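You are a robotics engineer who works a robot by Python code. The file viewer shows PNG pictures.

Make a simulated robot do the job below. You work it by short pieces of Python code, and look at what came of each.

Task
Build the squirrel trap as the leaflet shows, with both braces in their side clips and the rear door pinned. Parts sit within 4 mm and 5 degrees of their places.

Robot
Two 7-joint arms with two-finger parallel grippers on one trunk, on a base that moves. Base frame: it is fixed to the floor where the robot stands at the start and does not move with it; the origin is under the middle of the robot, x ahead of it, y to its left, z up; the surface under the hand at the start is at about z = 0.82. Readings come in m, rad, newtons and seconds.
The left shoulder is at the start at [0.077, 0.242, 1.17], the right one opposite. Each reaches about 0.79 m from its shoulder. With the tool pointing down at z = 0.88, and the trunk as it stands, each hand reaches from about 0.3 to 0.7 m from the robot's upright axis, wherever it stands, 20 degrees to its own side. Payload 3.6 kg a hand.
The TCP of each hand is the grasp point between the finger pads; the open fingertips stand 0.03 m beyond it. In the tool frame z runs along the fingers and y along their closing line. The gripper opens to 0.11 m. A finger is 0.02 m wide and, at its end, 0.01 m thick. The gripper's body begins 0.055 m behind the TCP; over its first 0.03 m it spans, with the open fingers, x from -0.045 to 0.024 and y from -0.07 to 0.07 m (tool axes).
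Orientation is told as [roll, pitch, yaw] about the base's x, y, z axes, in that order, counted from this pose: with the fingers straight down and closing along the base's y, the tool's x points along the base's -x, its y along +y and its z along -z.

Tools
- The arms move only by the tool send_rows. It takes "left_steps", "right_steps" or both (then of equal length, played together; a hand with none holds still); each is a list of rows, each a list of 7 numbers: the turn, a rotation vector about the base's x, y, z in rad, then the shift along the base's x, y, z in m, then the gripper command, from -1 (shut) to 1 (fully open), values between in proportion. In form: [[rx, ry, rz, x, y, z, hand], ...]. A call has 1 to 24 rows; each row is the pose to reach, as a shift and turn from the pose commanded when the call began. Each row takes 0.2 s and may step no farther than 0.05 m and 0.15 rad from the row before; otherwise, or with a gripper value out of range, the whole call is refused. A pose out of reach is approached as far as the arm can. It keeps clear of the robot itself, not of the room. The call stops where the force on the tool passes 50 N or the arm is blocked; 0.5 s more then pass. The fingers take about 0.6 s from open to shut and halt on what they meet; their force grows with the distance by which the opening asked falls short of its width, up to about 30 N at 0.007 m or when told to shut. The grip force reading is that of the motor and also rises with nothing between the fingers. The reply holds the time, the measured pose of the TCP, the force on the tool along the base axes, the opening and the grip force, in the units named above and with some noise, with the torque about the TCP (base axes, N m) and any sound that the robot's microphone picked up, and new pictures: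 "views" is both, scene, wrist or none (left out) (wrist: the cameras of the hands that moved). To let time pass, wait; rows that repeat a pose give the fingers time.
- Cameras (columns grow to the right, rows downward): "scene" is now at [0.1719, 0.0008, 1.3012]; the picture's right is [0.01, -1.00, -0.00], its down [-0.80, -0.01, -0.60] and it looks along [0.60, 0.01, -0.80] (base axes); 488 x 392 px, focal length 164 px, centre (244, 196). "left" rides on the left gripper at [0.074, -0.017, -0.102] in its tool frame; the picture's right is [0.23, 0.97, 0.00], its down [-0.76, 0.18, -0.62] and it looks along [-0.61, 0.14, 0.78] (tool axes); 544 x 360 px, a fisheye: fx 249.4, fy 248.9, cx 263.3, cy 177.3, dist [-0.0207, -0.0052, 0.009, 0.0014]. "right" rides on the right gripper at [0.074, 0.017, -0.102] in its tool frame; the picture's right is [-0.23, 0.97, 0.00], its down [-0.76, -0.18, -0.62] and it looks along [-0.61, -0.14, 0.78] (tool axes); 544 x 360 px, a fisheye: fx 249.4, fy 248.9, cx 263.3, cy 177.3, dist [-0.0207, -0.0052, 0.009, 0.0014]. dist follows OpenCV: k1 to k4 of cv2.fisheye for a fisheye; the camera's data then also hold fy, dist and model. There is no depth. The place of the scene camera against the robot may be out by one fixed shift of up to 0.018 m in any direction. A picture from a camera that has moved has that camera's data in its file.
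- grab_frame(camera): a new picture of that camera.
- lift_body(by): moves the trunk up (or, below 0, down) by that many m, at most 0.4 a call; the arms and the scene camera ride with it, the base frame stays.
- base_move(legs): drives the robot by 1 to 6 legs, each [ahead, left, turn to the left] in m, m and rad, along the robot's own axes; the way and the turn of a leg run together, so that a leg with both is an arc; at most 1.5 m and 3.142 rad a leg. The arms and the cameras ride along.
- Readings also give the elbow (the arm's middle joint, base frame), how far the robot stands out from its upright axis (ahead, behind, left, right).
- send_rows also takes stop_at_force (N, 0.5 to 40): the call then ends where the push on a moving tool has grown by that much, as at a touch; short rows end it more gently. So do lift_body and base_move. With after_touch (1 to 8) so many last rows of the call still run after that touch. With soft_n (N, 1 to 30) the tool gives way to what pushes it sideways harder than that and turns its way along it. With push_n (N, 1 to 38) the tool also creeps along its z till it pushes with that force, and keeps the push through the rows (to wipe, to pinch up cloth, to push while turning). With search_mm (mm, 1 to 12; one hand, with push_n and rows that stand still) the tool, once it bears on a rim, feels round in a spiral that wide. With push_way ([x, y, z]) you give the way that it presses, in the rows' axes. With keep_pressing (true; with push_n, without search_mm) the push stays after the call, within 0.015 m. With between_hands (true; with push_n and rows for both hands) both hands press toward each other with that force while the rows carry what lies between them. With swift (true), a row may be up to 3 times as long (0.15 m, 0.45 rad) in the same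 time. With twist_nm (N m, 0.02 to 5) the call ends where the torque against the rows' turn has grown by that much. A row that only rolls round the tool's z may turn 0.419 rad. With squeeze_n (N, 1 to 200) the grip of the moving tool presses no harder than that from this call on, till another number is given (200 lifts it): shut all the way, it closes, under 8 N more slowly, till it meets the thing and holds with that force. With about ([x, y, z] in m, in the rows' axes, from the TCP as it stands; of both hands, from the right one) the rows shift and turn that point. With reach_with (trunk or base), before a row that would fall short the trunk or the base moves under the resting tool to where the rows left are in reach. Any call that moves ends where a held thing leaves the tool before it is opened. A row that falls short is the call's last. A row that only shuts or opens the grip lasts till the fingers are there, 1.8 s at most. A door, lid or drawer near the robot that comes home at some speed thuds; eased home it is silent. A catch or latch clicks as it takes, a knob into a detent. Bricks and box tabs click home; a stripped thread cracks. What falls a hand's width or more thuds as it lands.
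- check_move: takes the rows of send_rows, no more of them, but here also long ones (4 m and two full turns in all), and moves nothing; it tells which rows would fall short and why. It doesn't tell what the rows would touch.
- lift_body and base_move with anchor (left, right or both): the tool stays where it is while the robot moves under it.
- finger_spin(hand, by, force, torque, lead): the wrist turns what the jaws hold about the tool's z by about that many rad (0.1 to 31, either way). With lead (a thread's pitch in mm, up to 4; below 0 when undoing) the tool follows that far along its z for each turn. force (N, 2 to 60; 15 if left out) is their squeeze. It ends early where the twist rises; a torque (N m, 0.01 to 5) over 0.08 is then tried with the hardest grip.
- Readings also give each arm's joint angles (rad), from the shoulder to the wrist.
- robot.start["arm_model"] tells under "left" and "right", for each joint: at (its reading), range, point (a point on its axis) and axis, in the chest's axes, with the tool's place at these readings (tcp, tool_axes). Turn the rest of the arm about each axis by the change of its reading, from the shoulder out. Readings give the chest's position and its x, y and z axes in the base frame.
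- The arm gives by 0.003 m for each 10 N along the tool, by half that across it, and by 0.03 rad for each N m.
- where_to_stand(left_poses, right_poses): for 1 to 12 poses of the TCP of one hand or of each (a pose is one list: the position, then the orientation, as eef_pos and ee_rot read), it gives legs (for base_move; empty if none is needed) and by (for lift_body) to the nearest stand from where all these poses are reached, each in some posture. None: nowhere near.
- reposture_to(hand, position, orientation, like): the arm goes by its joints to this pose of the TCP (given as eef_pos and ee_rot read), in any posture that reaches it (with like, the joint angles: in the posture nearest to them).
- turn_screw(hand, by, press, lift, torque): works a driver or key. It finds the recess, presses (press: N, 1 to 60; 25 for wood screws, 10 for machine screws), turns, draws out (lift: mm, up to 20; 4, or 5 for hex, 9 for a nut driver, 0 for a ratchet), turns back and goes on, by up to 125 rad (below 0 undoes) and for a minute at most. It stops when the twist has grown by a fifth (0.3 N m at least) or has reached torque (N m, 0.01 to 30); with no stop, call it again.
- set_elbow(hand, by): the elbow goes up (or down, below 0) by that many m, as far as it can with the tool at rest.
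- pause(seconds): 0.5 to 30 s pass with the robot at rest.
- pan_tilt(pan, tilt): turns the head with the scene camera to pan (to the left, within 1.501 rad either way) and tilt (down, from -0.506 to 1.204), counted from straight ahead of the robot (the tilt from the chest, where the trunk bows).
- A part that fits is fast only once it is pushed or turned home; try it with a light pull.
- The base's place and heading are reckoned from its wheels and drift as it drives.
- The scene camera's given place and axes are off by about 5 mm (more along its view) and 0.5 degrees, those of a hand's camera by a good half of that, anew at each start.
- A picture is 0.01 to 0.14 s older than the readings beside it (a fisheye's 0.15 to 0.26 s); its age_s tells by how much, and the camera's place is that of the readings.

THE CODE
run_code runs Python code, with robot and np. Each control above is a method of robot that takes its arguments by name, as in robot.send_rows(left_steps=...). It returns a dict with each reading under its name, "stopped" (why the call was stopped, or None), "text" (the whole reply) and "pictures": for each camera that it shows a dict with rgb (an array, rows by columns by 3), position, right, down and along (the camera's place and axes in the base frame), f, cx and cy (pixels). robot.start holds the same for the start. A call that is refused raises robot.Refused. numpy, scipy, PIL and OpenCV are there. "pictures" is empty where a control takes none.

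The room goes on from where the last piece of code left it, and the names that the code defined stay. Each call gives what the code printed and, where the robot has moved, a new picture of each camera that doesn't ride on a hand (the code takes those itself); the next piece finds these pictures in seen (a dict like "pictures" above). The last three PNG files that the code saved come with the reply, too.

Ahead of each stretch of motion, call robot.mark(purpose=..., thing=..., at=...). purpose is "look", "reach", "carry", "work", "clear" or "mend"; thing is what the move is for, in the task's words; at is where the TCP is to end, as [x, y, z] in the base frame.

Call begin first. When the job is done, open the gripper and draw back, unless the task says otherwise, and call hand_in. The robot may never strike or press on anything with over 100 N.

Request:
begin()

```text
The code runs in /workdir/runs/start0.
time_s: 0.0
left_eef_pos: [0.4539, 0.1337, 1.1882]
left_ee_rot: [0.001, -0.001, 0.0]
left_force: [-0.1, -1.1, 0.3]
left_ft_torque: [0.01, 0.02, -0.02]
left_opening: 0.1099
left_grip_force: 0.0
left_joint angles: [2.361, 0.55, -1.737, 1.689, 2.82, -2.072, 1.826]
left_elbow: [0.3069, 0.3804, 1.3311]
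right_eef_pos: [0.4186, -0.2893, 1.0817]
right_ee_rot: [0.0, 0.001, 0.002]
right_force: [0.8, 0.2, 0.6]
right_ft_torque: [0.0, 0.02, 0.0]
right_opening: 0.1101
right_grip_force: 0.1
right_joint angles: [2.016, 1.107, -1.564, 2.065, -2.086, 2.162, -2.918]
right_elbow: [0.2394, -0.5081, 1.2179]
trunk travel left (down, up): [-0.287, 0.477]
robot x, y, heading: [0.0008, -0.0009, 0.0]
stands out: [0.508, 0.27, 0.448, 0.573]
chest position: [0.0576, -0.0005, 1.1733]
chest axes: [[0.9871, 0.0, -0.1603], [0.0, 1.0, 0.0001], [0.1603, -0.0001, 0.9871]]
head pan, tilt: [0.01, 0.925]
at 0 s; pictures: scene
```

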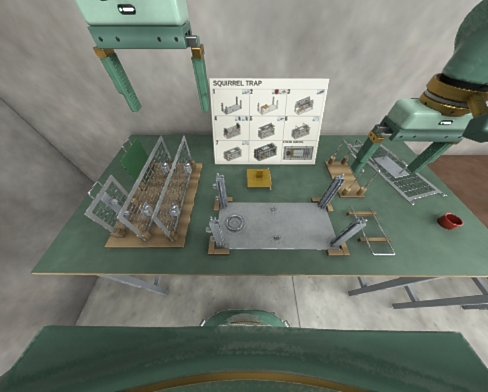

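```python
from PIL import Image
import cv2, json
print(robot.start.keys())
for c in ['scene','left','right']:
    r=robot.grab_frame(camera=c)
    p=r['pictures'][c]
    print(c,{k:v for k,v in p.items() if k!='rgb'})
    im=Image.fromarray(p['rgb'])
    im.resize((im.width*3,im.height*3),Image.LANCZOS).save(f'{c}0.png')
print(robot.start['arm_model'])
```

```text
dict_keys(['stopped', 'text', 'time_s', 'left_eef_pos', 'left_ee_rot', 'left_force', 'left_ft_torque', 'left_opening', 'left_grip_force', 'left_joint angles', 'left_elbow', 'right_eef_pos', 'right_ee_rot', 'right_force', 'right_ft_torque', 'right_opening', 'right_grip_force', 'right_joint angles', 'right_elbow', 'trunk travel left (down, up)', 'robot x, y, heading', 'stands out', 'chest position', 'chest axes', 'head pan, tilt', 'pictures', 'arm_model'])
scene {'position': array([1.7190e-01, 8.0000e-04, 1.3012e+00]), 'right': array([ 1.080e-02, -9.999e-01, -1.000e-04]), 'down': array([-0.7993, -0.0086, -0.6009]), 'along': array([ 0.6008,  0.0065, -0.7993]), 'f': 163.8, 'cx': 244.0, 'cy': 196.0, 'age_s': 0.04}
left {'position': array([0.3798, 0.1167, 1.2902]), 'right': array([-0.2275,  0.9738,  0.0013]), 'down': array([0.7628, 0.1774, 0.6219]), 'along': array([ 0.6053,  0.1424, -0.7832]), 'f': 249.4, 'cx': 263.3, 'cy': 177.3, 'fy': 248.9, 'dist': array([-0.0207, -0.0052,  0.009 ,  0.0014]), 'model': 'fisheye', 'age_s': 0.18}
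right {'position': array([ 0.3445, -0.2715,  1.1839]), 'right': array([0.2254, 0.9743, 0.0013]), 'down': array([ 0.7622, -0.177 ,  0.6227]), 'along': array([ 0.6069, -0.1394, -0.7825]), 'f': 249.4, 'cx': 263.3, 'cy': 177.3, 'fy': 248.9, 'dist': array([-0.0207, -0.0052,  0.009 ,  0.0014]), 'model': 'fisheye', 'age_s': 0.223}
{'left': {'at': [2.36091, 0.5503, -1.73625, 1.68878, 2.82098, -2.07223, 1.82649], 'range': [[-1.15192, 2.96706], [-0.40143, 2.56563], [-2.56563, 2.56563], [0.03491, 2.51327], [-2.86234, 2.86234], [-2.86234, 2.86234], [-3.00197, 3.00197]], 'point': [[0.0193, 0.1738, 0.0002], [0.0193, 0.2418, 0.0002], [0.0755, 0.2908, 0.0569], [0.2204, 0.3805, 0.1965], [0.2768, 0.3101, 0.2313], [0.3563, 0.1346, 0.2661], [0.3651, 0.1345, 0.2118]], 'axis': [[0.0, -1.0, 0.0001], [-0.7108, 0.0001, 0.7034], [-0.5995, -0.523, -0.6058], [0.6406, 0.1403, -0.755], [-0.4059, 0.8964, -0.1779], [-0.9074, 0.2183, 0.3592], [-0.1605, 0.0001, 0.987]], 'slides': [False, False, False, False, False, False, False], 'tcp': [0.3868, 0.1345, 0.0786], 'tool_axes': [[-0.987, -0.0008, -0.1605], [-0.0008, 1.0, -0.0003], [0.1605, -0.0001, -0.987]]}, 'right': {'at': [2.01568, 1.10706, -1.56382, 2.0642, -2.08602, 2.16194, -2.91749], 'range': [[-1.15192, 2.96706], [-0.40143, 2.56563], [-2.56563, 2.56563], [0.03491, 2.51327], [-2.86234, 2.86234], [-2.86234, 2.86234], [-3.00197, 3.00197]], 'point': [[0.0193, -0.1736, 0.0002], [0.0193, -0.2416, 0.0002], [0.0571, -0.3253, 0.0183], [0.1687, -0.5076, 0.0718], [0.2378, -0.4491, 0.1055], [0.3391, -0.289, 0.1552], [0.3479, -0.289, 0.1009]], 'axis': [[0.0, -1.0, 0.0001], [0.4308, -0.0001, -0.9024], [0.4036, -0.8944, 0.1928], [-0.4365, -0.0031, 0.8997], [0.517, 0.8176, 0.2536], [-0.11, 0.8441, -0.5248], [0.1601, -0.0002, -0.9871]], 'slides': [False, False, False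, False, False, False, False], 'tcp': [0.3695, -0.289, -0.0324], 'tool_axes': [[-0.9871, -0.0003, -0.1601], [-0.0002, 1.0, -0.0003], [0.1601, -0.0002, -0.9871]]}}
at 0 s; pictures: scene0.png, left0.png, right0.png
```

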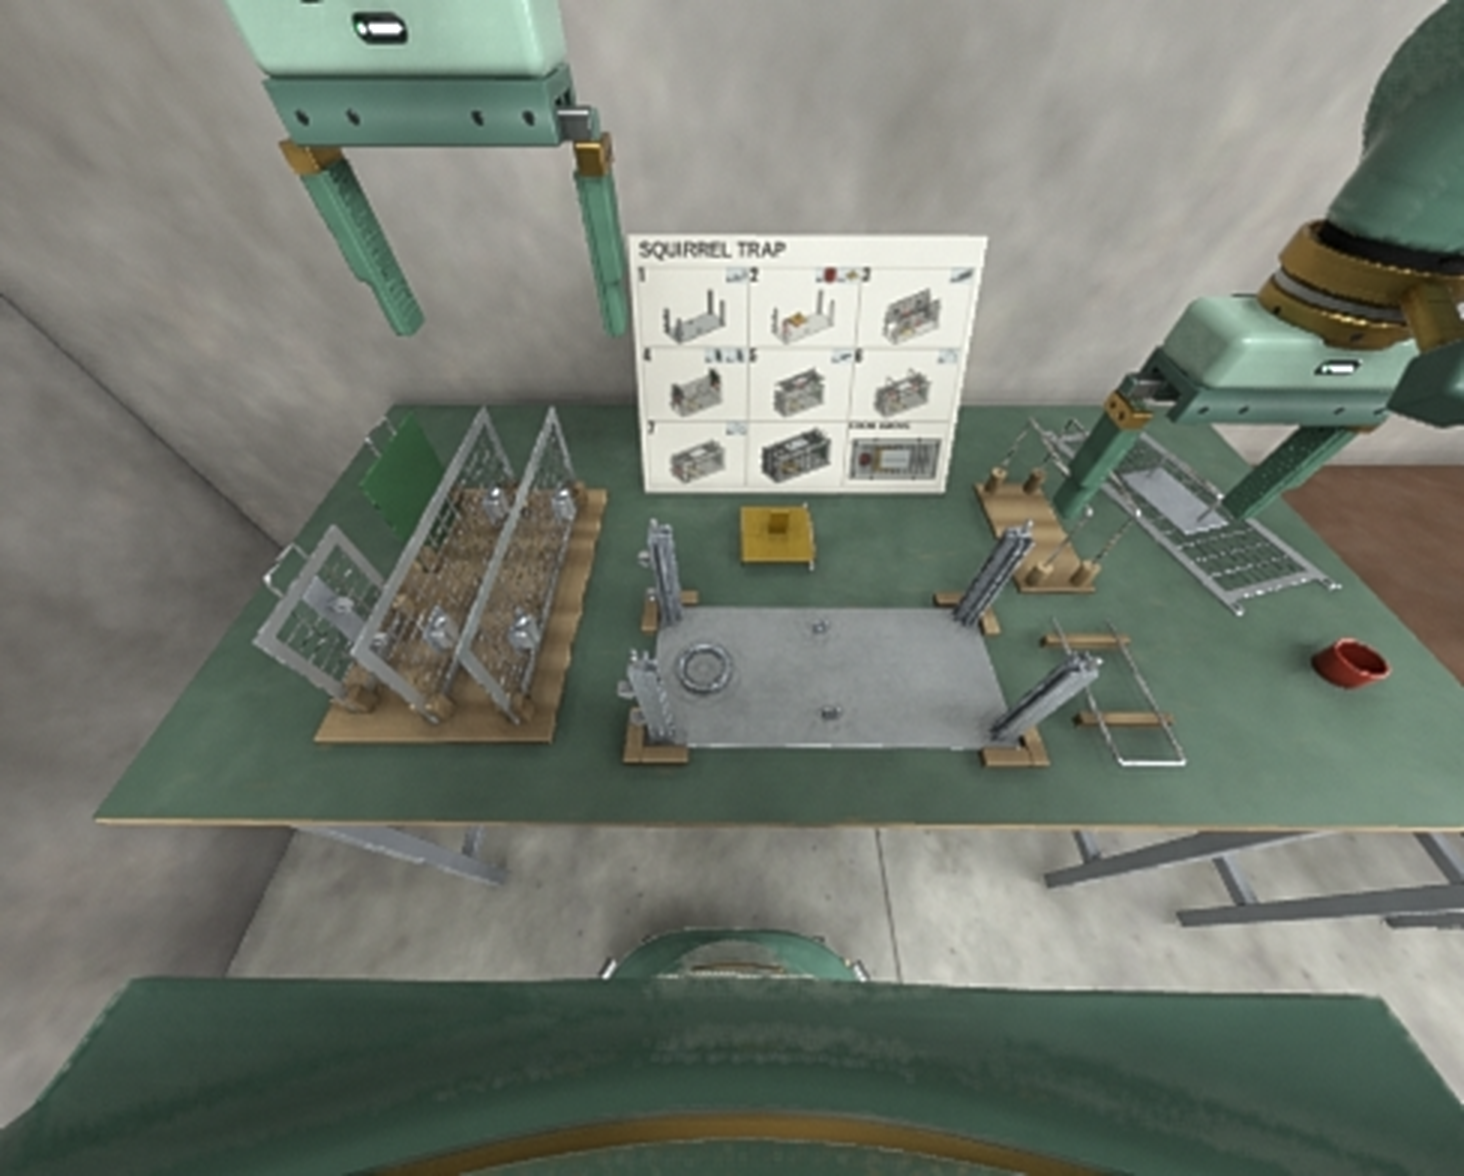

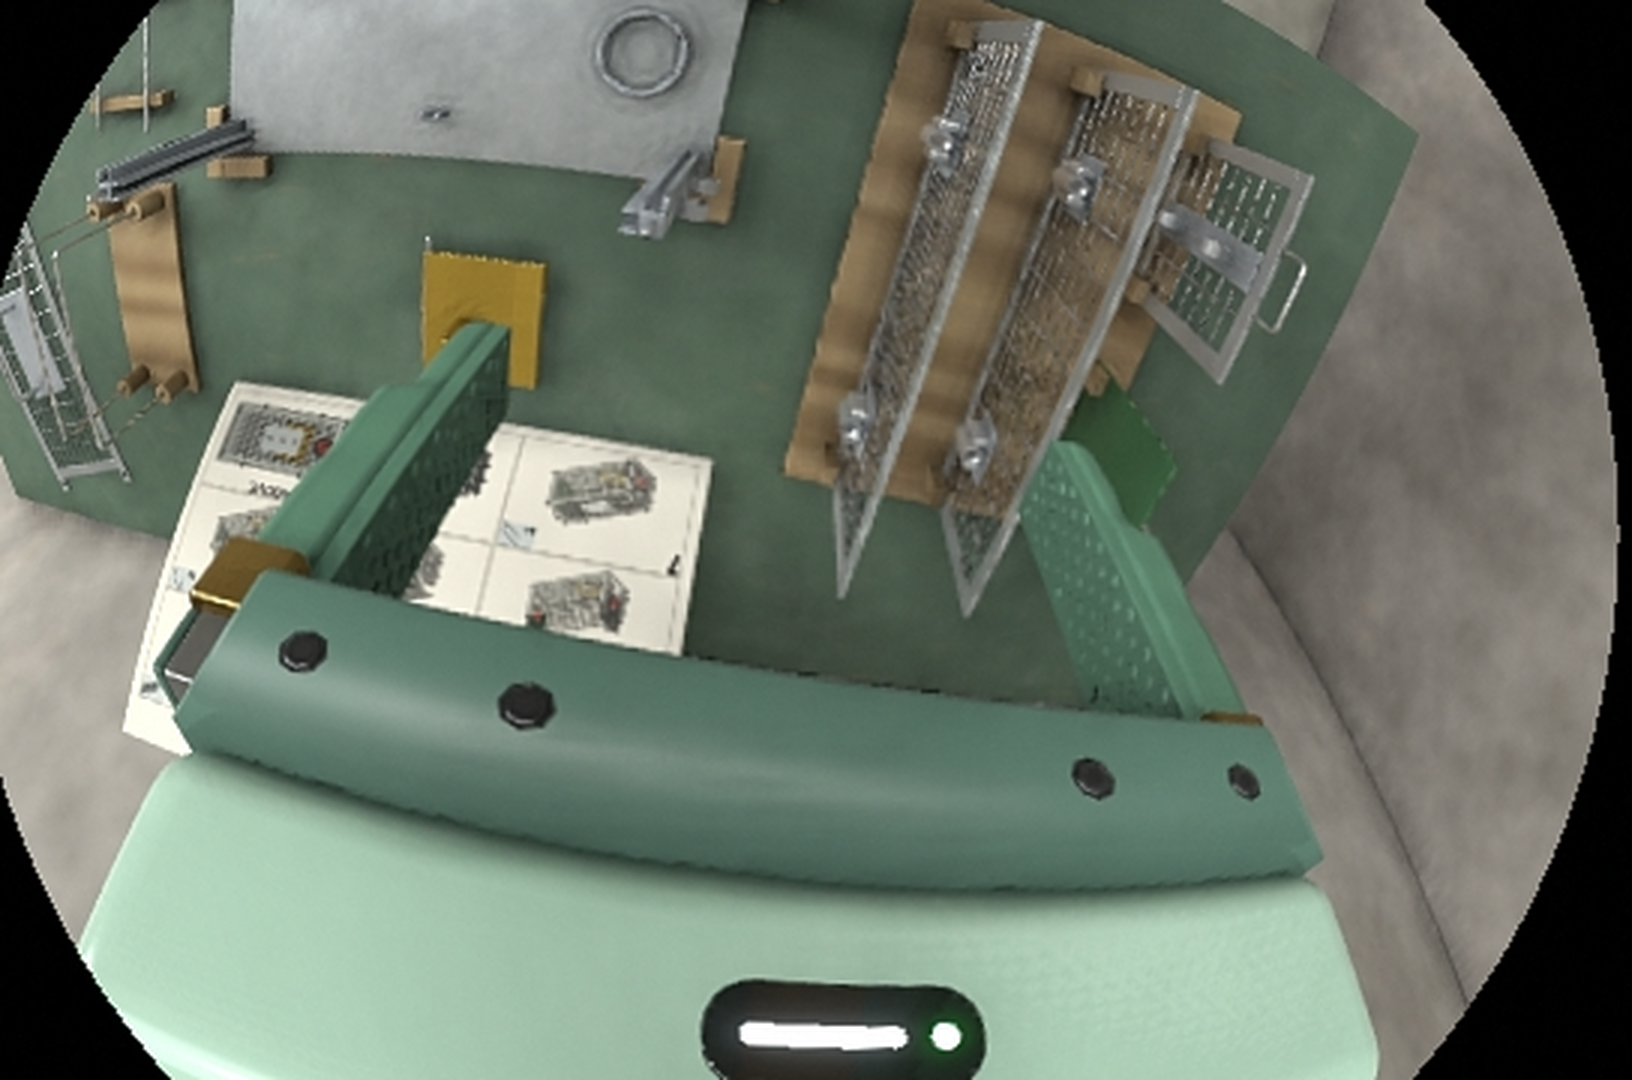

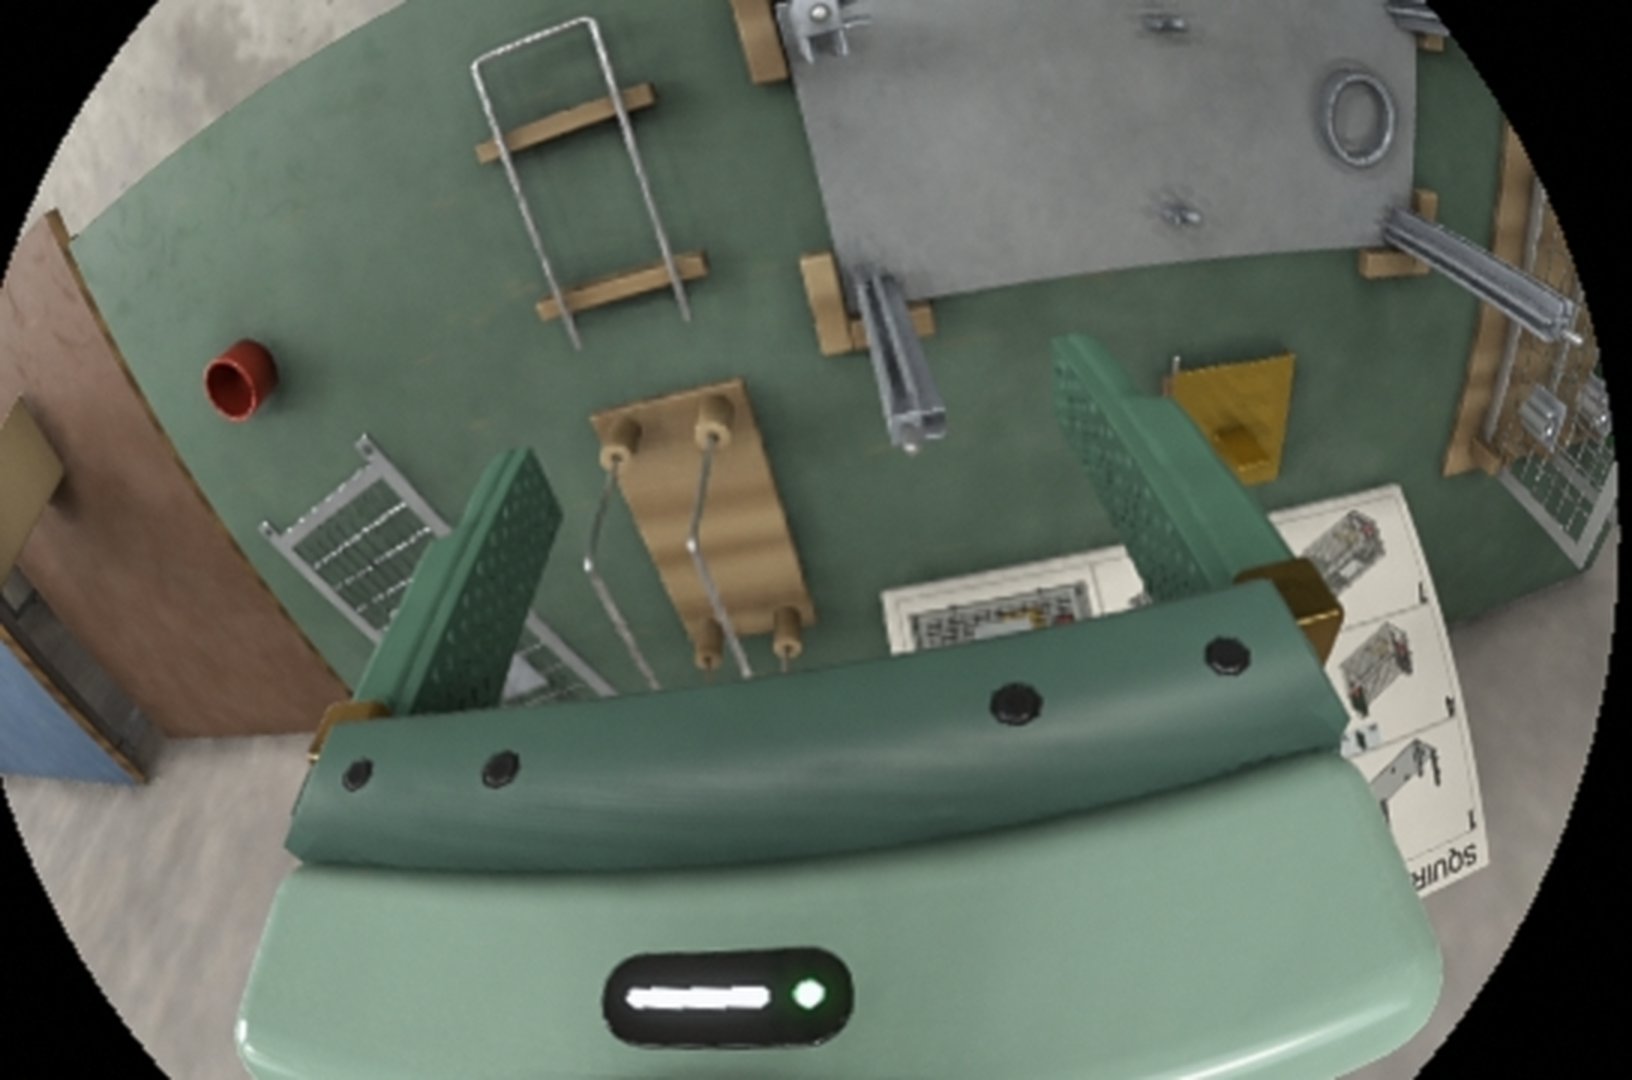

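```python
from scipy.spatial.transform import Rotation as Rot
from scipy.optimize import least_squares
import copy
def grab(c,n=4):
    ps=[robot.grab_frame(camera=c)['pictures'][c] for _ in range(n)]
    p=dict(ps[-1]); p['rgb']=np.mean([q['rgb'].astype(np.float32) for q in ps],0)
    for k in ['position','right','down','along']:
        p[k]=np.mean([np.array(q[k],float) for q in ps],0)
    return p
def camR(p):
    M=np.array([p['right'],p['down'],p['along']],float)
    U,_,Vt=np.linalg.svd(M); return U@Vt
def proj(p,X):
    X=np.asarray(X,float); q=(X-p['position'])@camR(p).T
    if p.get('model')=='fisheye':
        r=np.hypot(q[...,0],q[...,1]); th=np.arctan2(r,q[...,2]); k=p['dist']
        td=th*(1+k[0]*th**2+k[1]*th**4+k[2]*th**6+k[3]*th**8)
        s=td/np.maximum(r,1e-9)
        return np.stack([p['f']*q[...,0]*s+p['cx'],p['fy']*q[...,1]*s+p['cy']],-1)
    return np.stack([p['f']*q[...,0]/q[...,2]+p['cx'],p['f']*q[...,1]/q[...,2]+p['cy']],-1)
def ray(p,uv):
    u,v=uv
    if p.get('model')=='fisheye':
        a=(u-p['cx'])/p['f']; b=(v-p['cy'])/p['fy']; td=np.hypot(a,b); th=td; k=p['dist']
        for _ in range(20):
            th=td/(1+k[0]*th**2+k[1]*th**4+k[2]*th**6+k[3]*th**8)
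        d=np.array([np.sin(th)*a/max(td,1e-9),np.sin(th)*b/max(td,1e-9),np.cos(th)])
    else:
        d=np.array([(u-p['cx'])/p['f'],(v-p['cy'])/p['f'],1.]); d/=np.linalg.norm(d)
    return d@camR(p)
def onz(p,uv,z):
    d=ray(p,uv); return p['position']+d*(z-p['position'][2])/d[2]
def onplane(p,uv,P0,n):
    d=ray(p,uv); n=np.asarray(n,float); return p['position']+d*((np.asarray(P0)-p['position'])@n)/(d@n)
def tri(obs):
    A=np.zeros((3,3));b=np.zeros(3)
    for p,uv in obs:
        d=ray(p,uv);M=np.eye(3)-np.outer(d,d);A+=M;b+=M@p['position']
    X=np.linalg.solve(A,b)
    return X,[np.round(proj(p,X)-np.array(uv),2) for p,uv in obs]
def crop(p,box,s,name,grid=True,marks=None,gain=1.0):
    x0,y0,x1,y1=box
    a=np.clip(p['rgb']*gain,0,255).astype(np.uint8)
    M=np.array([[s,0,-(x0)*s],[0,s,-(y0)*s]],np.float32)
    im=cv2.warpAffine(a,M,(int((x1-x0)*s),int((y1-y0)*s)),flags=cv2.INTER_CUBIC)
    if grid:
        st=10 if s>=6 else 20
        for x in range(int(np.ceil(x0/st))*st,int(x1),st):
            X=int((x-x0)*s); cv2.line(im,(X,0),(X,8),(255,255,0),1); cv2.putText(im,str(x),(X+2,20),0,0.4,(255,255,0),1)
        for y in range(int(np.ceil(y0/st))*st,int(y1),st):
            Y=int((y-y0)*s); cv2.line(im,(0,Y),(8,Y),(255,255,0),1); cv2.putText(im,str(y),(10,Y+4),0,0.4,(255,255,0),1)
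    if marks is not None:
        for X in marks:
            uv=proj(p,X); cv2.drawMarker(im,(int(round((uv[0]-x0)*s)),int(round((uv[1]-y0)*s))),(255,0,255),cv2.MARKER_CROSS,10,1)
    if name: Image.fromarray(im).save(name)
    return im
S0=grab('scene',8);L0=grab('left',8);R0=grab('right',8)
crop(S0,(205,72,335,170),11,'a.png',grid=False)
crop(S0,(75,125,215,255),9,'b.png')
crop(S0,(195,125,470,265),5.5,'c.png')
```

```text
at 0 s; pictures: a.png, b.png, c.png
```

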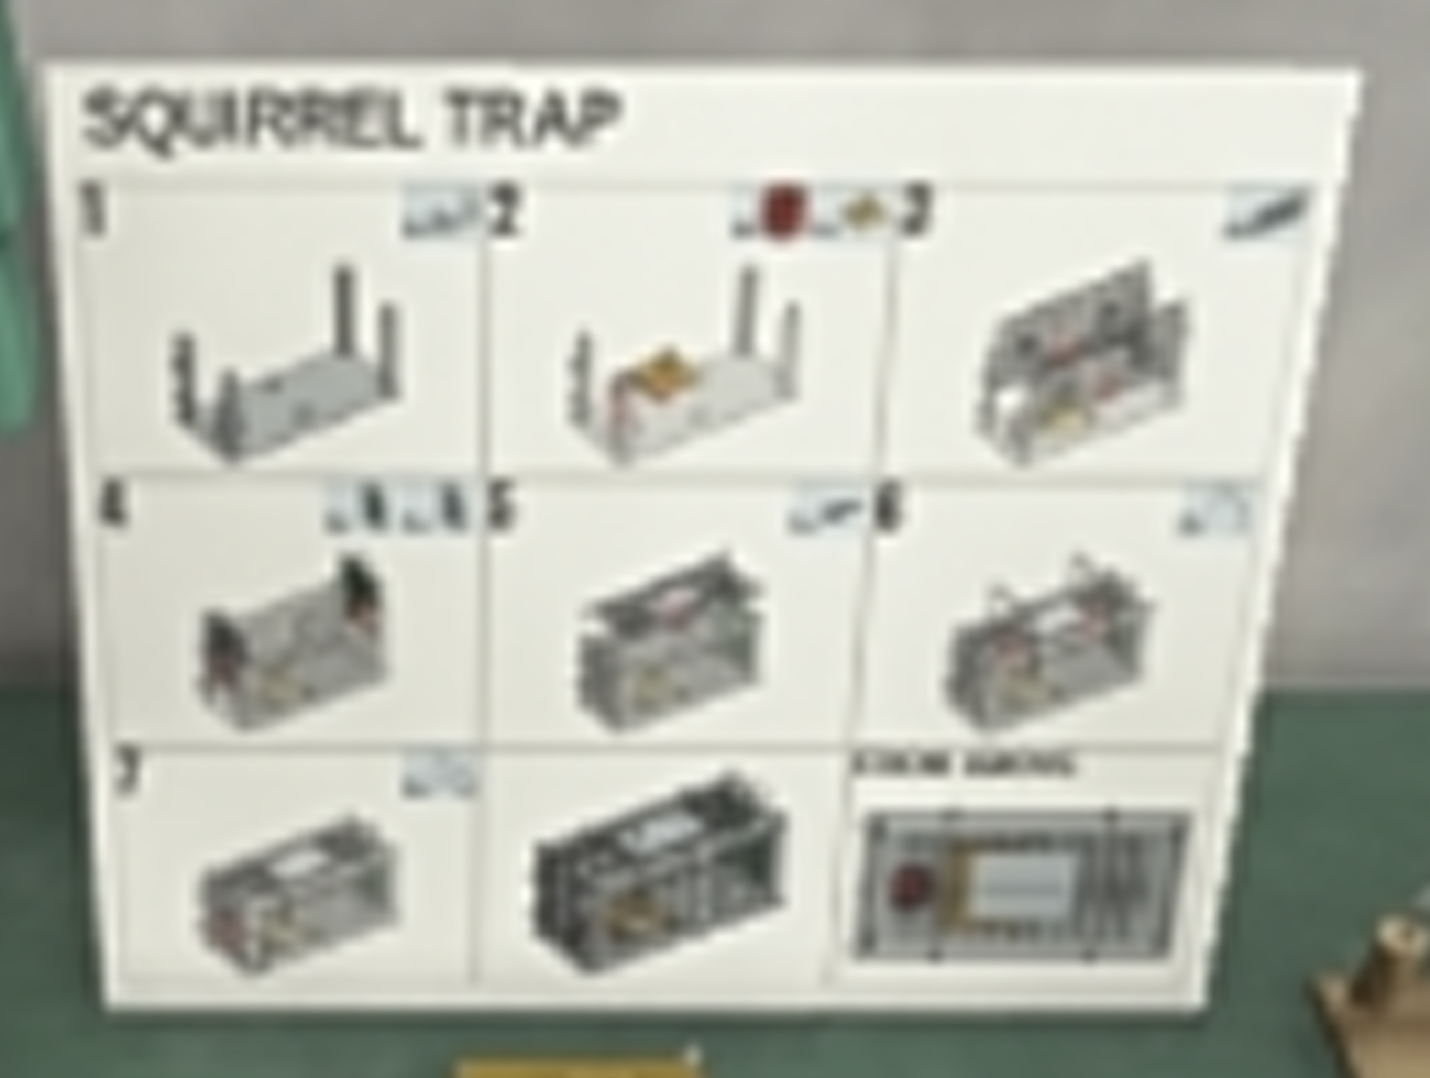

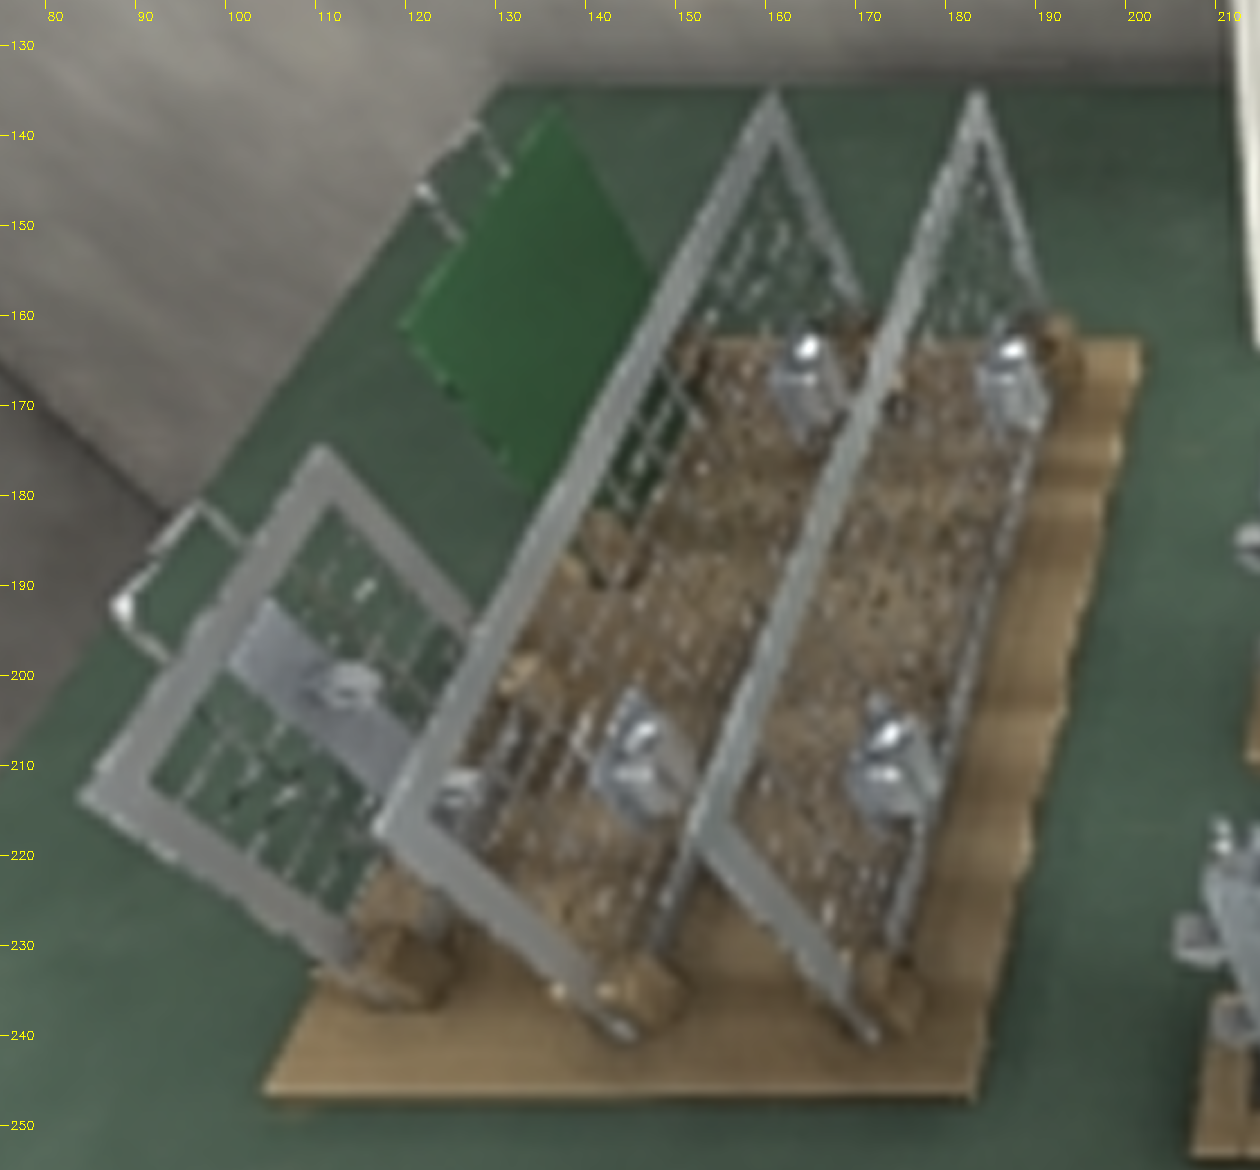

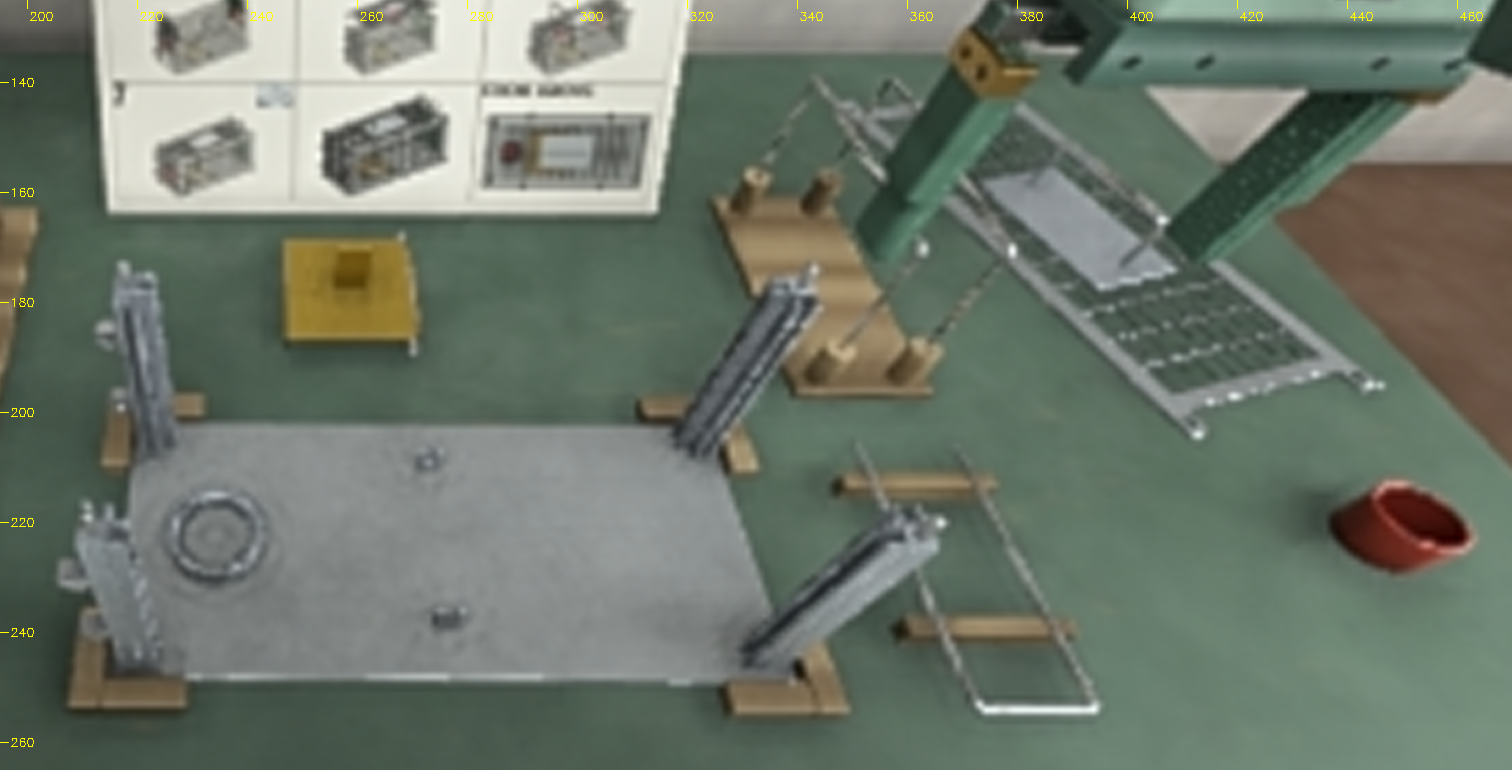

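```python
crop(L0,(250,0,450,215),6,'a.png')
crop(L0,(0,0,260,220),5.5,'b.png')
crop(R0,(50,0,330,240),5,'c.png')
```

```text
at 0 s; pictures: a.png, b.png, c.png
```

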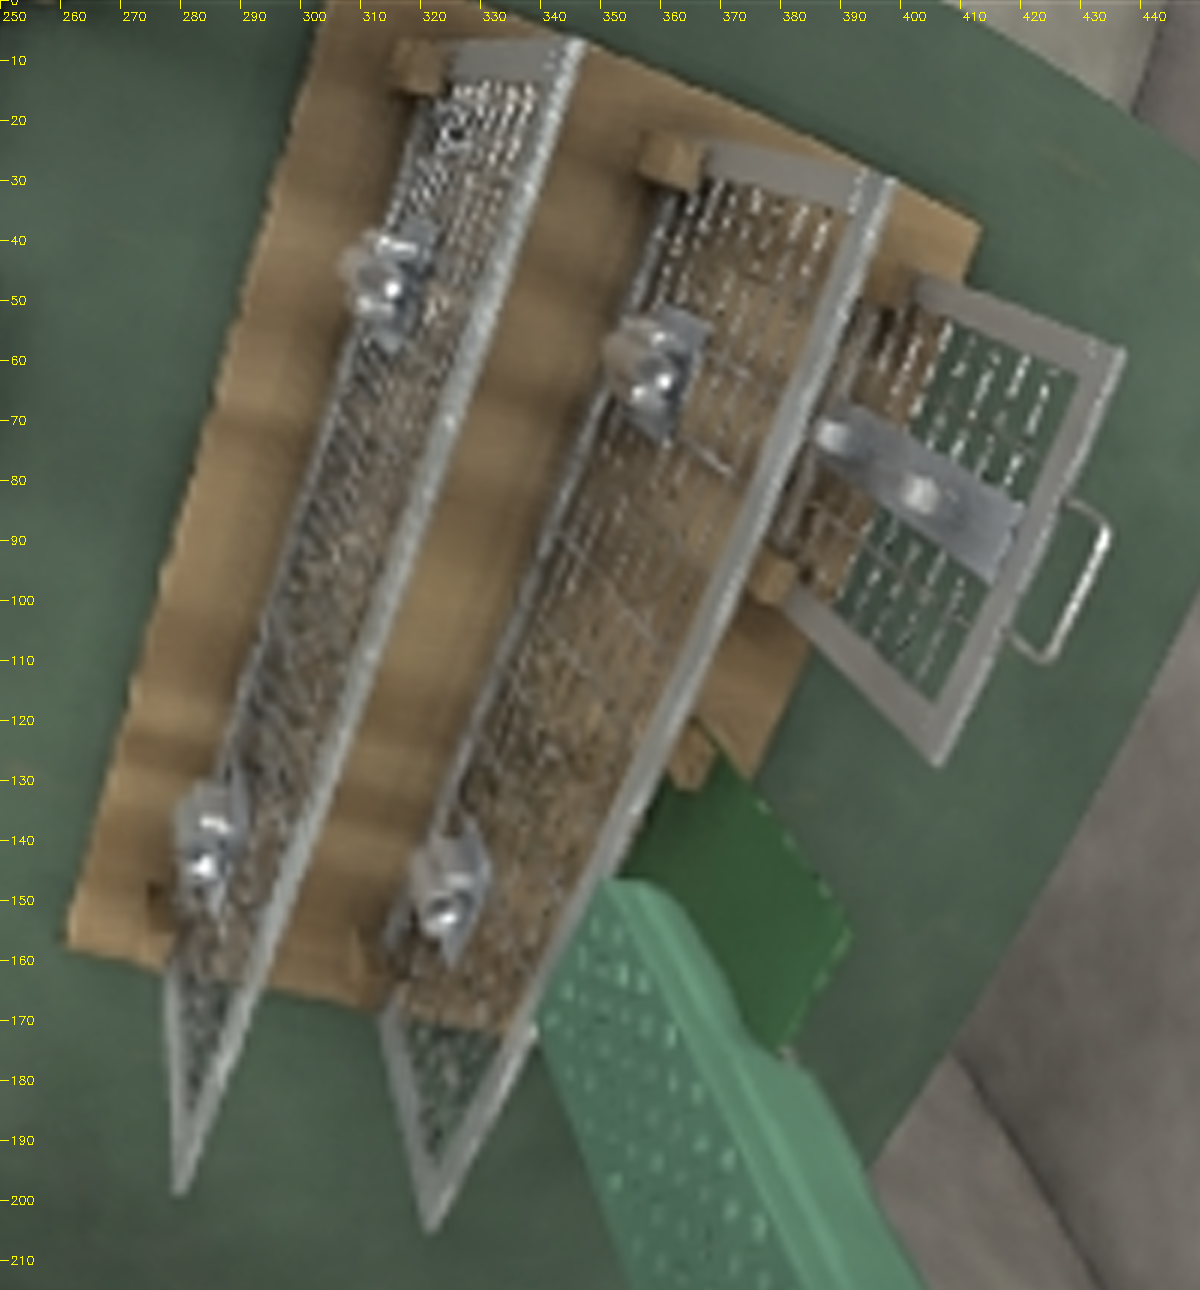

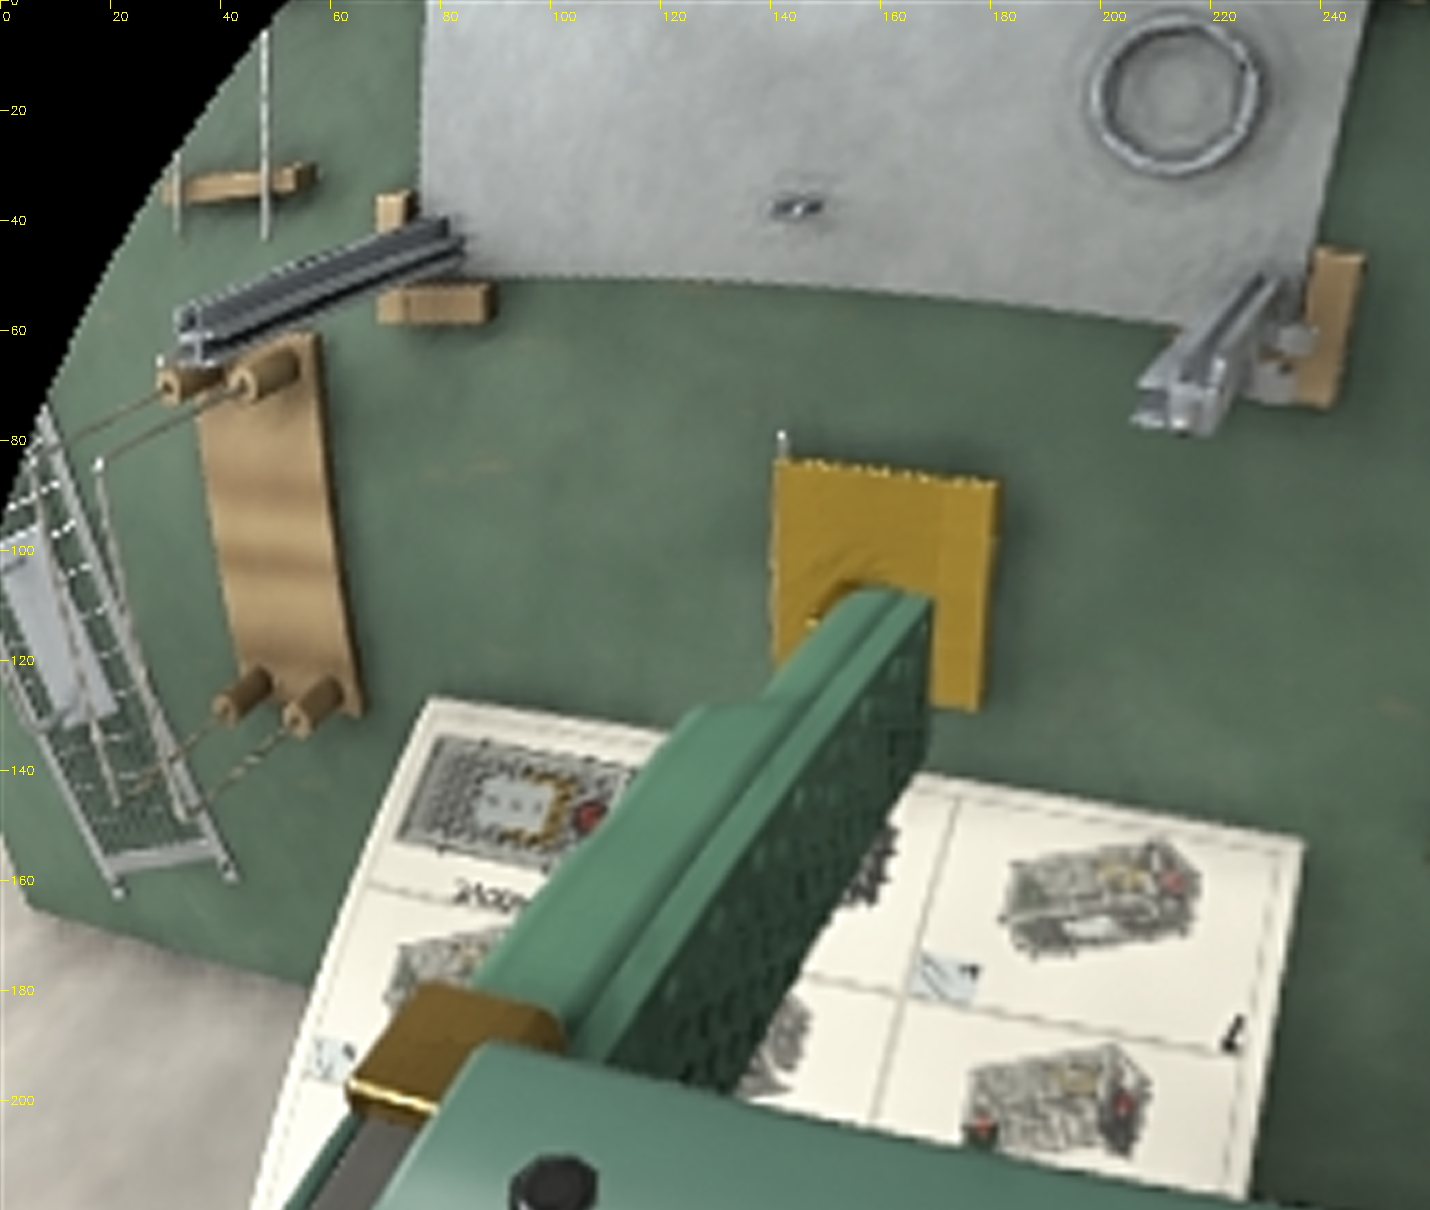

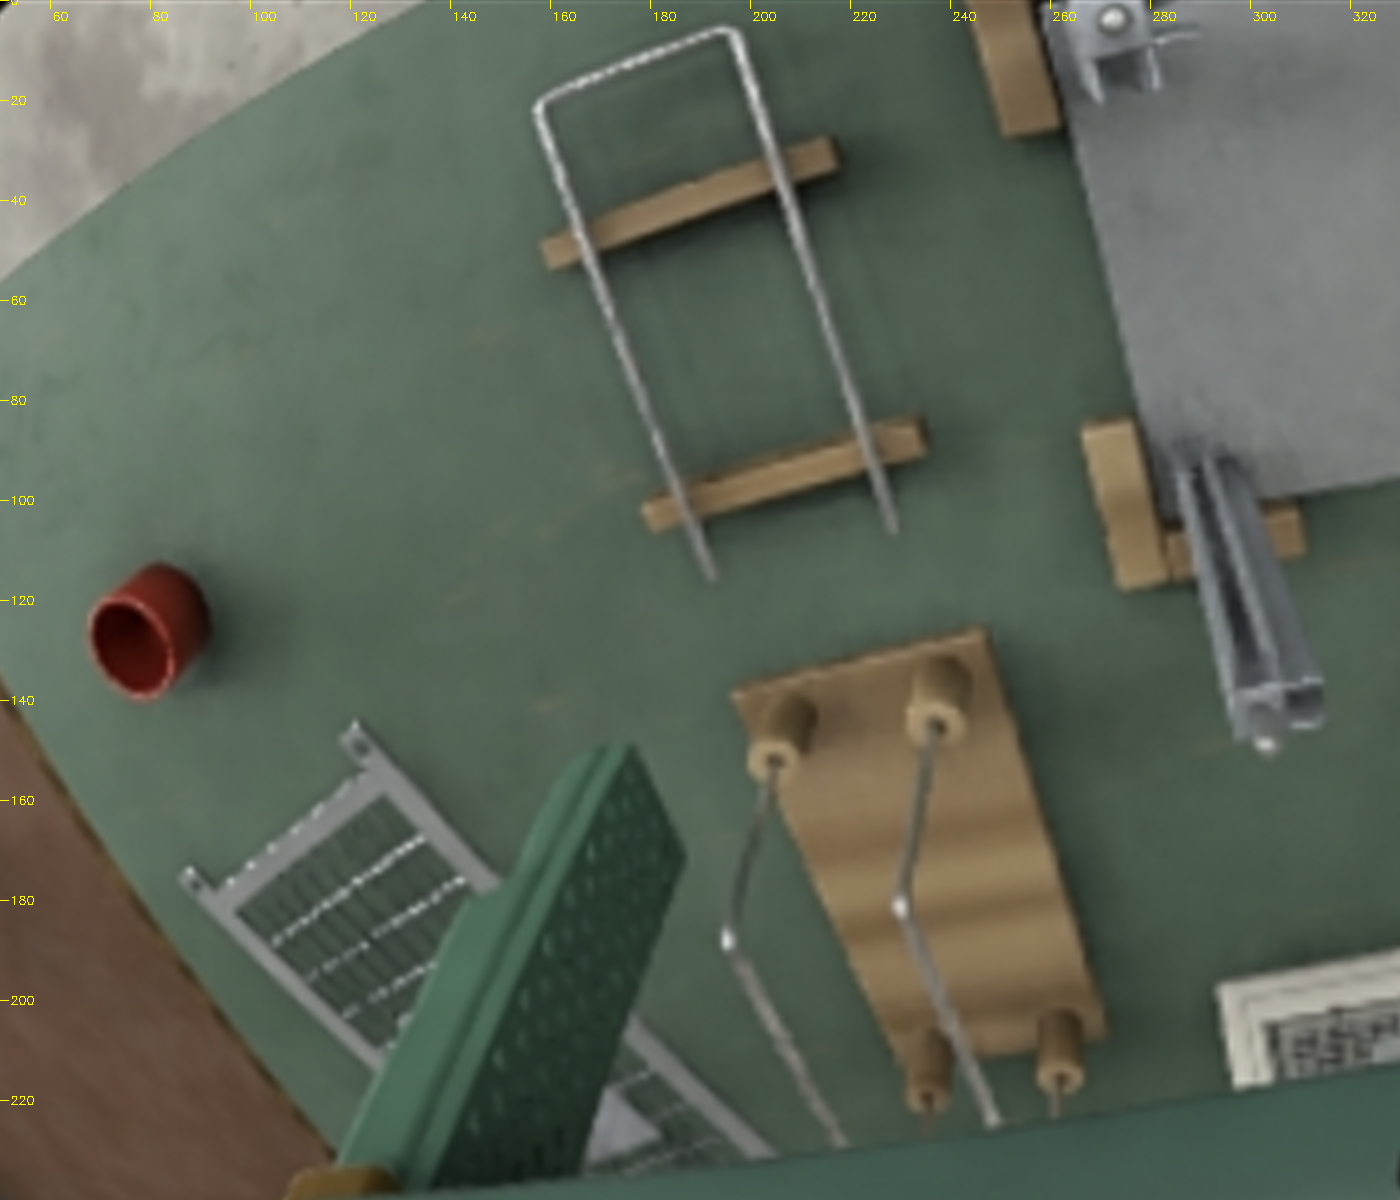

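```python
np.set_printoptions(precision=4,suppress=True,linewidth=160)
def cp(box,s): return lambda X,Y:(box[0]+X/s,box[1]+Y/s)
sc=cp((195,125),5.5); lb=cp((0,0),5.5); rc=cp((50,0),5); la=cp((250,0),6); sb=cp((75,125),9); sa=cp((205,72),11)
r3=lambda X,Y:(X/3-1/3,Y/3-1/3)
pts={
'pegFR':[(S0,sc(813,268)),(L0,lb(160,358)),(R0,rc(1266,745))],
'pegFL':[(S0,sc(124,265)),(L0,lb(1180,425)),(R0,r3(1577,340))],
'pegNR':[(S0,sc(940,522)),(R0,rc(1112,18))],
'ring':[(S0,sc(215,535)),(L0,lb(1176,96)),(R0,r3(1358,118))],
'bearF':[(S0,sc(428,460)),(L0,lb(797,207)),(R0,r3(1182,213))],
'bearN':[(S0,sc(448,618)),(R0,r3(1165,22))],
'trNL':[(S0,sc(286,340)),(L0,lb(999,483)),(R0,r3(1296,354))],
'trFL':[(S0,sc(284,240)),(L0,lb(979,710)),(R0,r3(1277,481))],
'trAxN':[(S0,sc(413,353)),(L0,lb(781,432)),(R0,r3(1176,357))],
'leafBL':[(S0,sa(105,1008)),(L0,lb(1304,842)),(R0,r3(1398,484))],
'leafBR':[(S0,sa(1203,1008)),(L0,lb(428,698)),(R0,rc(1218,985))],
'leafTR':[(S0,sa(1362,70)),(L0,r3(123,730))],
'leafTL':[(S0,sa(45,62)),(R0,r3(1490,864))],
'cuprim':[(S0,sc(1422,512)),(R0,rc(132,648))],
'pinNL':[(S0,sc(982,709)),(R0,rc(732,32))],
'pinNR':[(S0,sc(1096,709)),(R0,rc(537,105))],
'pinFL':[(S0,sc(856,442)),(R0,rc(895,533)),(L0,lb(266,241))],
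'pinFR':[(S0,sc(956,447)),(R0,rc(714,580)),(L0,lb(179,239))],
'br1N':[(S0,sc(922,247)),(R0,rc(900,906)),(L0,lb(99,464))],
'br2N':[(S0,sc(1012,250)),(R0,rc(727,940))],
'br1F':[(S0,sc(818,80)),(L0,lb(183,815))],
'roofNL':[(S0,sc(1197,433)),(R0,rc(352,730))],
'roofNR':[(S0,sc(1378,384)),(R0,rc(187,875))],
's1N':[(S0,sb(697,825)),(L0,la(577,40))],
's1F':[(S0,sb(977,92)),(L0,la(179,1193))],
's2N':[(S0,sb(380,828)),(L0,la(888,178))],
's2F':[(S0,sb(772,92)),(L0,la(430,1230))],
'rdN':[(S0,sb(80,797)),(L0,la(1123,350))],
'rdF':[(S0,sb(320,447)),(L0,la(938,767))],
'gdN':[(S0,sb(402,322)),(L0,la(852,935))],
'clip1N':[(S0,sb(888,735)),(L0,la(392,288))],
'clip1F':[(S0,sb(1012,350)),(L0,la(207,864))],
'rackNR':[(S0,sb(975,1097)),],
}
for k,o in pts.items():
    if len(o)>1:
        X,e=tri(o); print(k,X,[list(x) for x in e])
```

```text
pegFR [ 0.476  -0.2592  0.987 ] [[np.float64(0.97), np.float64(2.56)], [np.float64(-0.91), np.float64(2.3)], [np.float64(3.88), np.float64(2.32)]]
pegFL [0.4776 0.0745 0.9823] [[np.float64(0.21), np.float64(2.91)], [np.float64(-1.48), np.float64(2.24)], [np.float64(2.26), np.float64(2.92)]]
pegNR [ 0.3425 -0.2615  0.9886] [[np.float64(1.45), np.float64(1.18)], [np.float64(3.35), np.float64(2.95)]]
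ring [0.409  0.0335 0.8353] [[np.float64(0.34), np.float64(2.38)], [np.float64(-1.33), np.float64(1.66)], [np.float64(2.3), np.float64(2.19)]]
bearF [ 0.4586 -0.092   0.8406] [[np.float64(0.29), np.float64(2.04)], [np.float64(-1.22), np.float64(1.61)], [np.float64(2.12), np.float64(1.88)]]
bearN [ 0.3606 -0.0948  0.8421] [[np.float64(0.89), np.float64(1.59)], [np.float64(2.2), np.float64(2.89)]]
trNL [ 0.5535 -0.0067  0.8374] [[np.float64(0.18), np.float64(2.01)], [np.float64(-1.03), np.float64(1.44)], [np.float64(1.66), np.float64(2.08)]]
trFL [ 0.6476 -0.0065  0.8381] [[np.float64(0.48), np.float64(1.91)], [np.float64(-0.47), np.float64(1.66)], [np.float64(1.55), np.float64(1.68)]]
trAxN [ 0.5445 -0.0927  0.8365] [[np.float64(0.79), np.float64(1.91)], [np.float64(-0.33), np.float64(1.65)], [np.float64(2.16), np.float64(1.78)]]
leafBL [0.6845 0.1283 0.8299] [[np.float64(0.32), np.float64(1.87)], [np.float64(-0.33), np.float64(0.81)], [np.float64(1.17), np.float64(2.3)]]
leafBR [ 0.6822 -0.2857  0.8359] [[np.float64(0.32), np.float64(1.9)], [np.float64(-0.4), np.float64(0.84)], [np.float64(1.62), np.float64(2.56)]]
leafTR [ 0.8158 -0.2741  1.0978] [[np.float64(-0.51), np.float64(0.98)], [np.float64(-0.67), np.float64(0.95)]]
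leafTL [0.8336 0.1292 1.0894] [[np.float64(-0.07), np.float64(2.16)], [np.float64(0.3), np.float64(2.69)]]
cuprim [ 0.4079 -0.5943  0.8908] [[np.float64(0.51), np.float64(0.08)], [np.float64(0.5), np.float64(0.02)]]
pinNL [ 0.315  -0.3489  0.8538] [[np.float64(0.83), np.float64(0.55)], [np.float64(1.31), np.float64(0.77)]]
pinNR [ 0.3148 -0.4039  0.8557] [[np.float64(1.21), np.float64(0.62)], [np.float64(1.68), np.float64(0.72)]]
pinFL [ 0.4674 -0.346   0.852 ] [[np.float64(0.64), np.float64(1.9)], [np.float64(2.65), np.float64(1.01)], [np.float64(-1.24), np.float64(1.66)]]
pinFR [ 0.4637 -0.4013  0.8553] [[np.float64(0.63), np.float64(1.53)], [np.float64(2.25), np.float64(-0.51)], [np.float64(-1.3), np.float64(2.02)]]
br1N [ 0.5253 -0.3507  0.953 ] [[np.float64(0.53), np.float64(2.52)], [np.float64(3.12), np.float64(2.74)], [np.float64(-1.11), np.float64(1.57)]]
br2N [ 0.5239 -0.397   0.9568] [[np.float64(0.86), np.float64(1.52)], [np.float64(2.29), np.float64(3.31)]]
br1F [ 0.6706 -0.3368  0.9631] [[np.float64(-0.77), np.float64(0.89)], [np.float64(-1.07), np.float64(0.98)]]
roofNL [ 0.4772 -0.5497  0.8582] [[np.float64(1.26), np.float64(0.53)], [np.float64(1.64), np.float64(0.71)]]
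roofNR [ 0.4991 -0.6459  0.8813] [[np.float64(0.19), np.float64(0.04)], [np.float64(0.2), np.float64(0.03)]]
s1N [0.3457 0.2037 0.9919] [[np.float64(-1.68), np.float64(0.32)], [np.float64(-2.7), np.float64(0.19)]]
s1F [0.65   0.206  0.9917] [[np.float64(-0.66), np.float64(0.29)], [np.float64(-1.35), np.float64(0.43)]]
s2N [0.3448 0.2787 0.9915] [[np.float64(-1.18), np.float64(0.09)], [np.float64(-1.53), np.float64(-0.06)]]
s2F [0.6458 0.2789 0.9944] [[np.float64(-0.85), np.float64(0.15)], [np.float64(-1.49), np.float64(0.22)]]
rdN [0.3528 0.3549 0.9917] [[np.float64(-0.83), np.float64(-0.01)], [np.float64(-0.86), np.float64(-0.13)]]
rdF [0.47   0.355  0.9926] [[np.float64(-0.85), np.float64(-0.06)], [np.float64(-1.08), np.float64(-0.14)]]
gdN [0.5208 0.3534 0.9956] [[np.float64(-0.92), np.float64(-0.07)], [np.float64(-1.24), np.float64(-0.14)]]
clip1N [0.4143 0.1987 0.926 ] [[np.float64(-1.24), np.float64(0.33)], [np.float64(-2.19), np.float64(0.29)]]
clip1F [0.5839 0.1981 0.927 ] [[np.float64(-1.08), np.float64(0.38)], [np.float64(-2.13), np.float64(0.5)]]
at 0 s; pictures: none, as the robot has not moved
```

```python
crop(R0,(370,100,450,175),14,'a.png',gain=1.4)
crop(R0,(360,0,544,200),6,'b.png',gain=1.2)
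crop(S0,(200,160,290,260),12,'c.png')
```

```text
at 0 s; pictures: a.png, b.png, c.png
```

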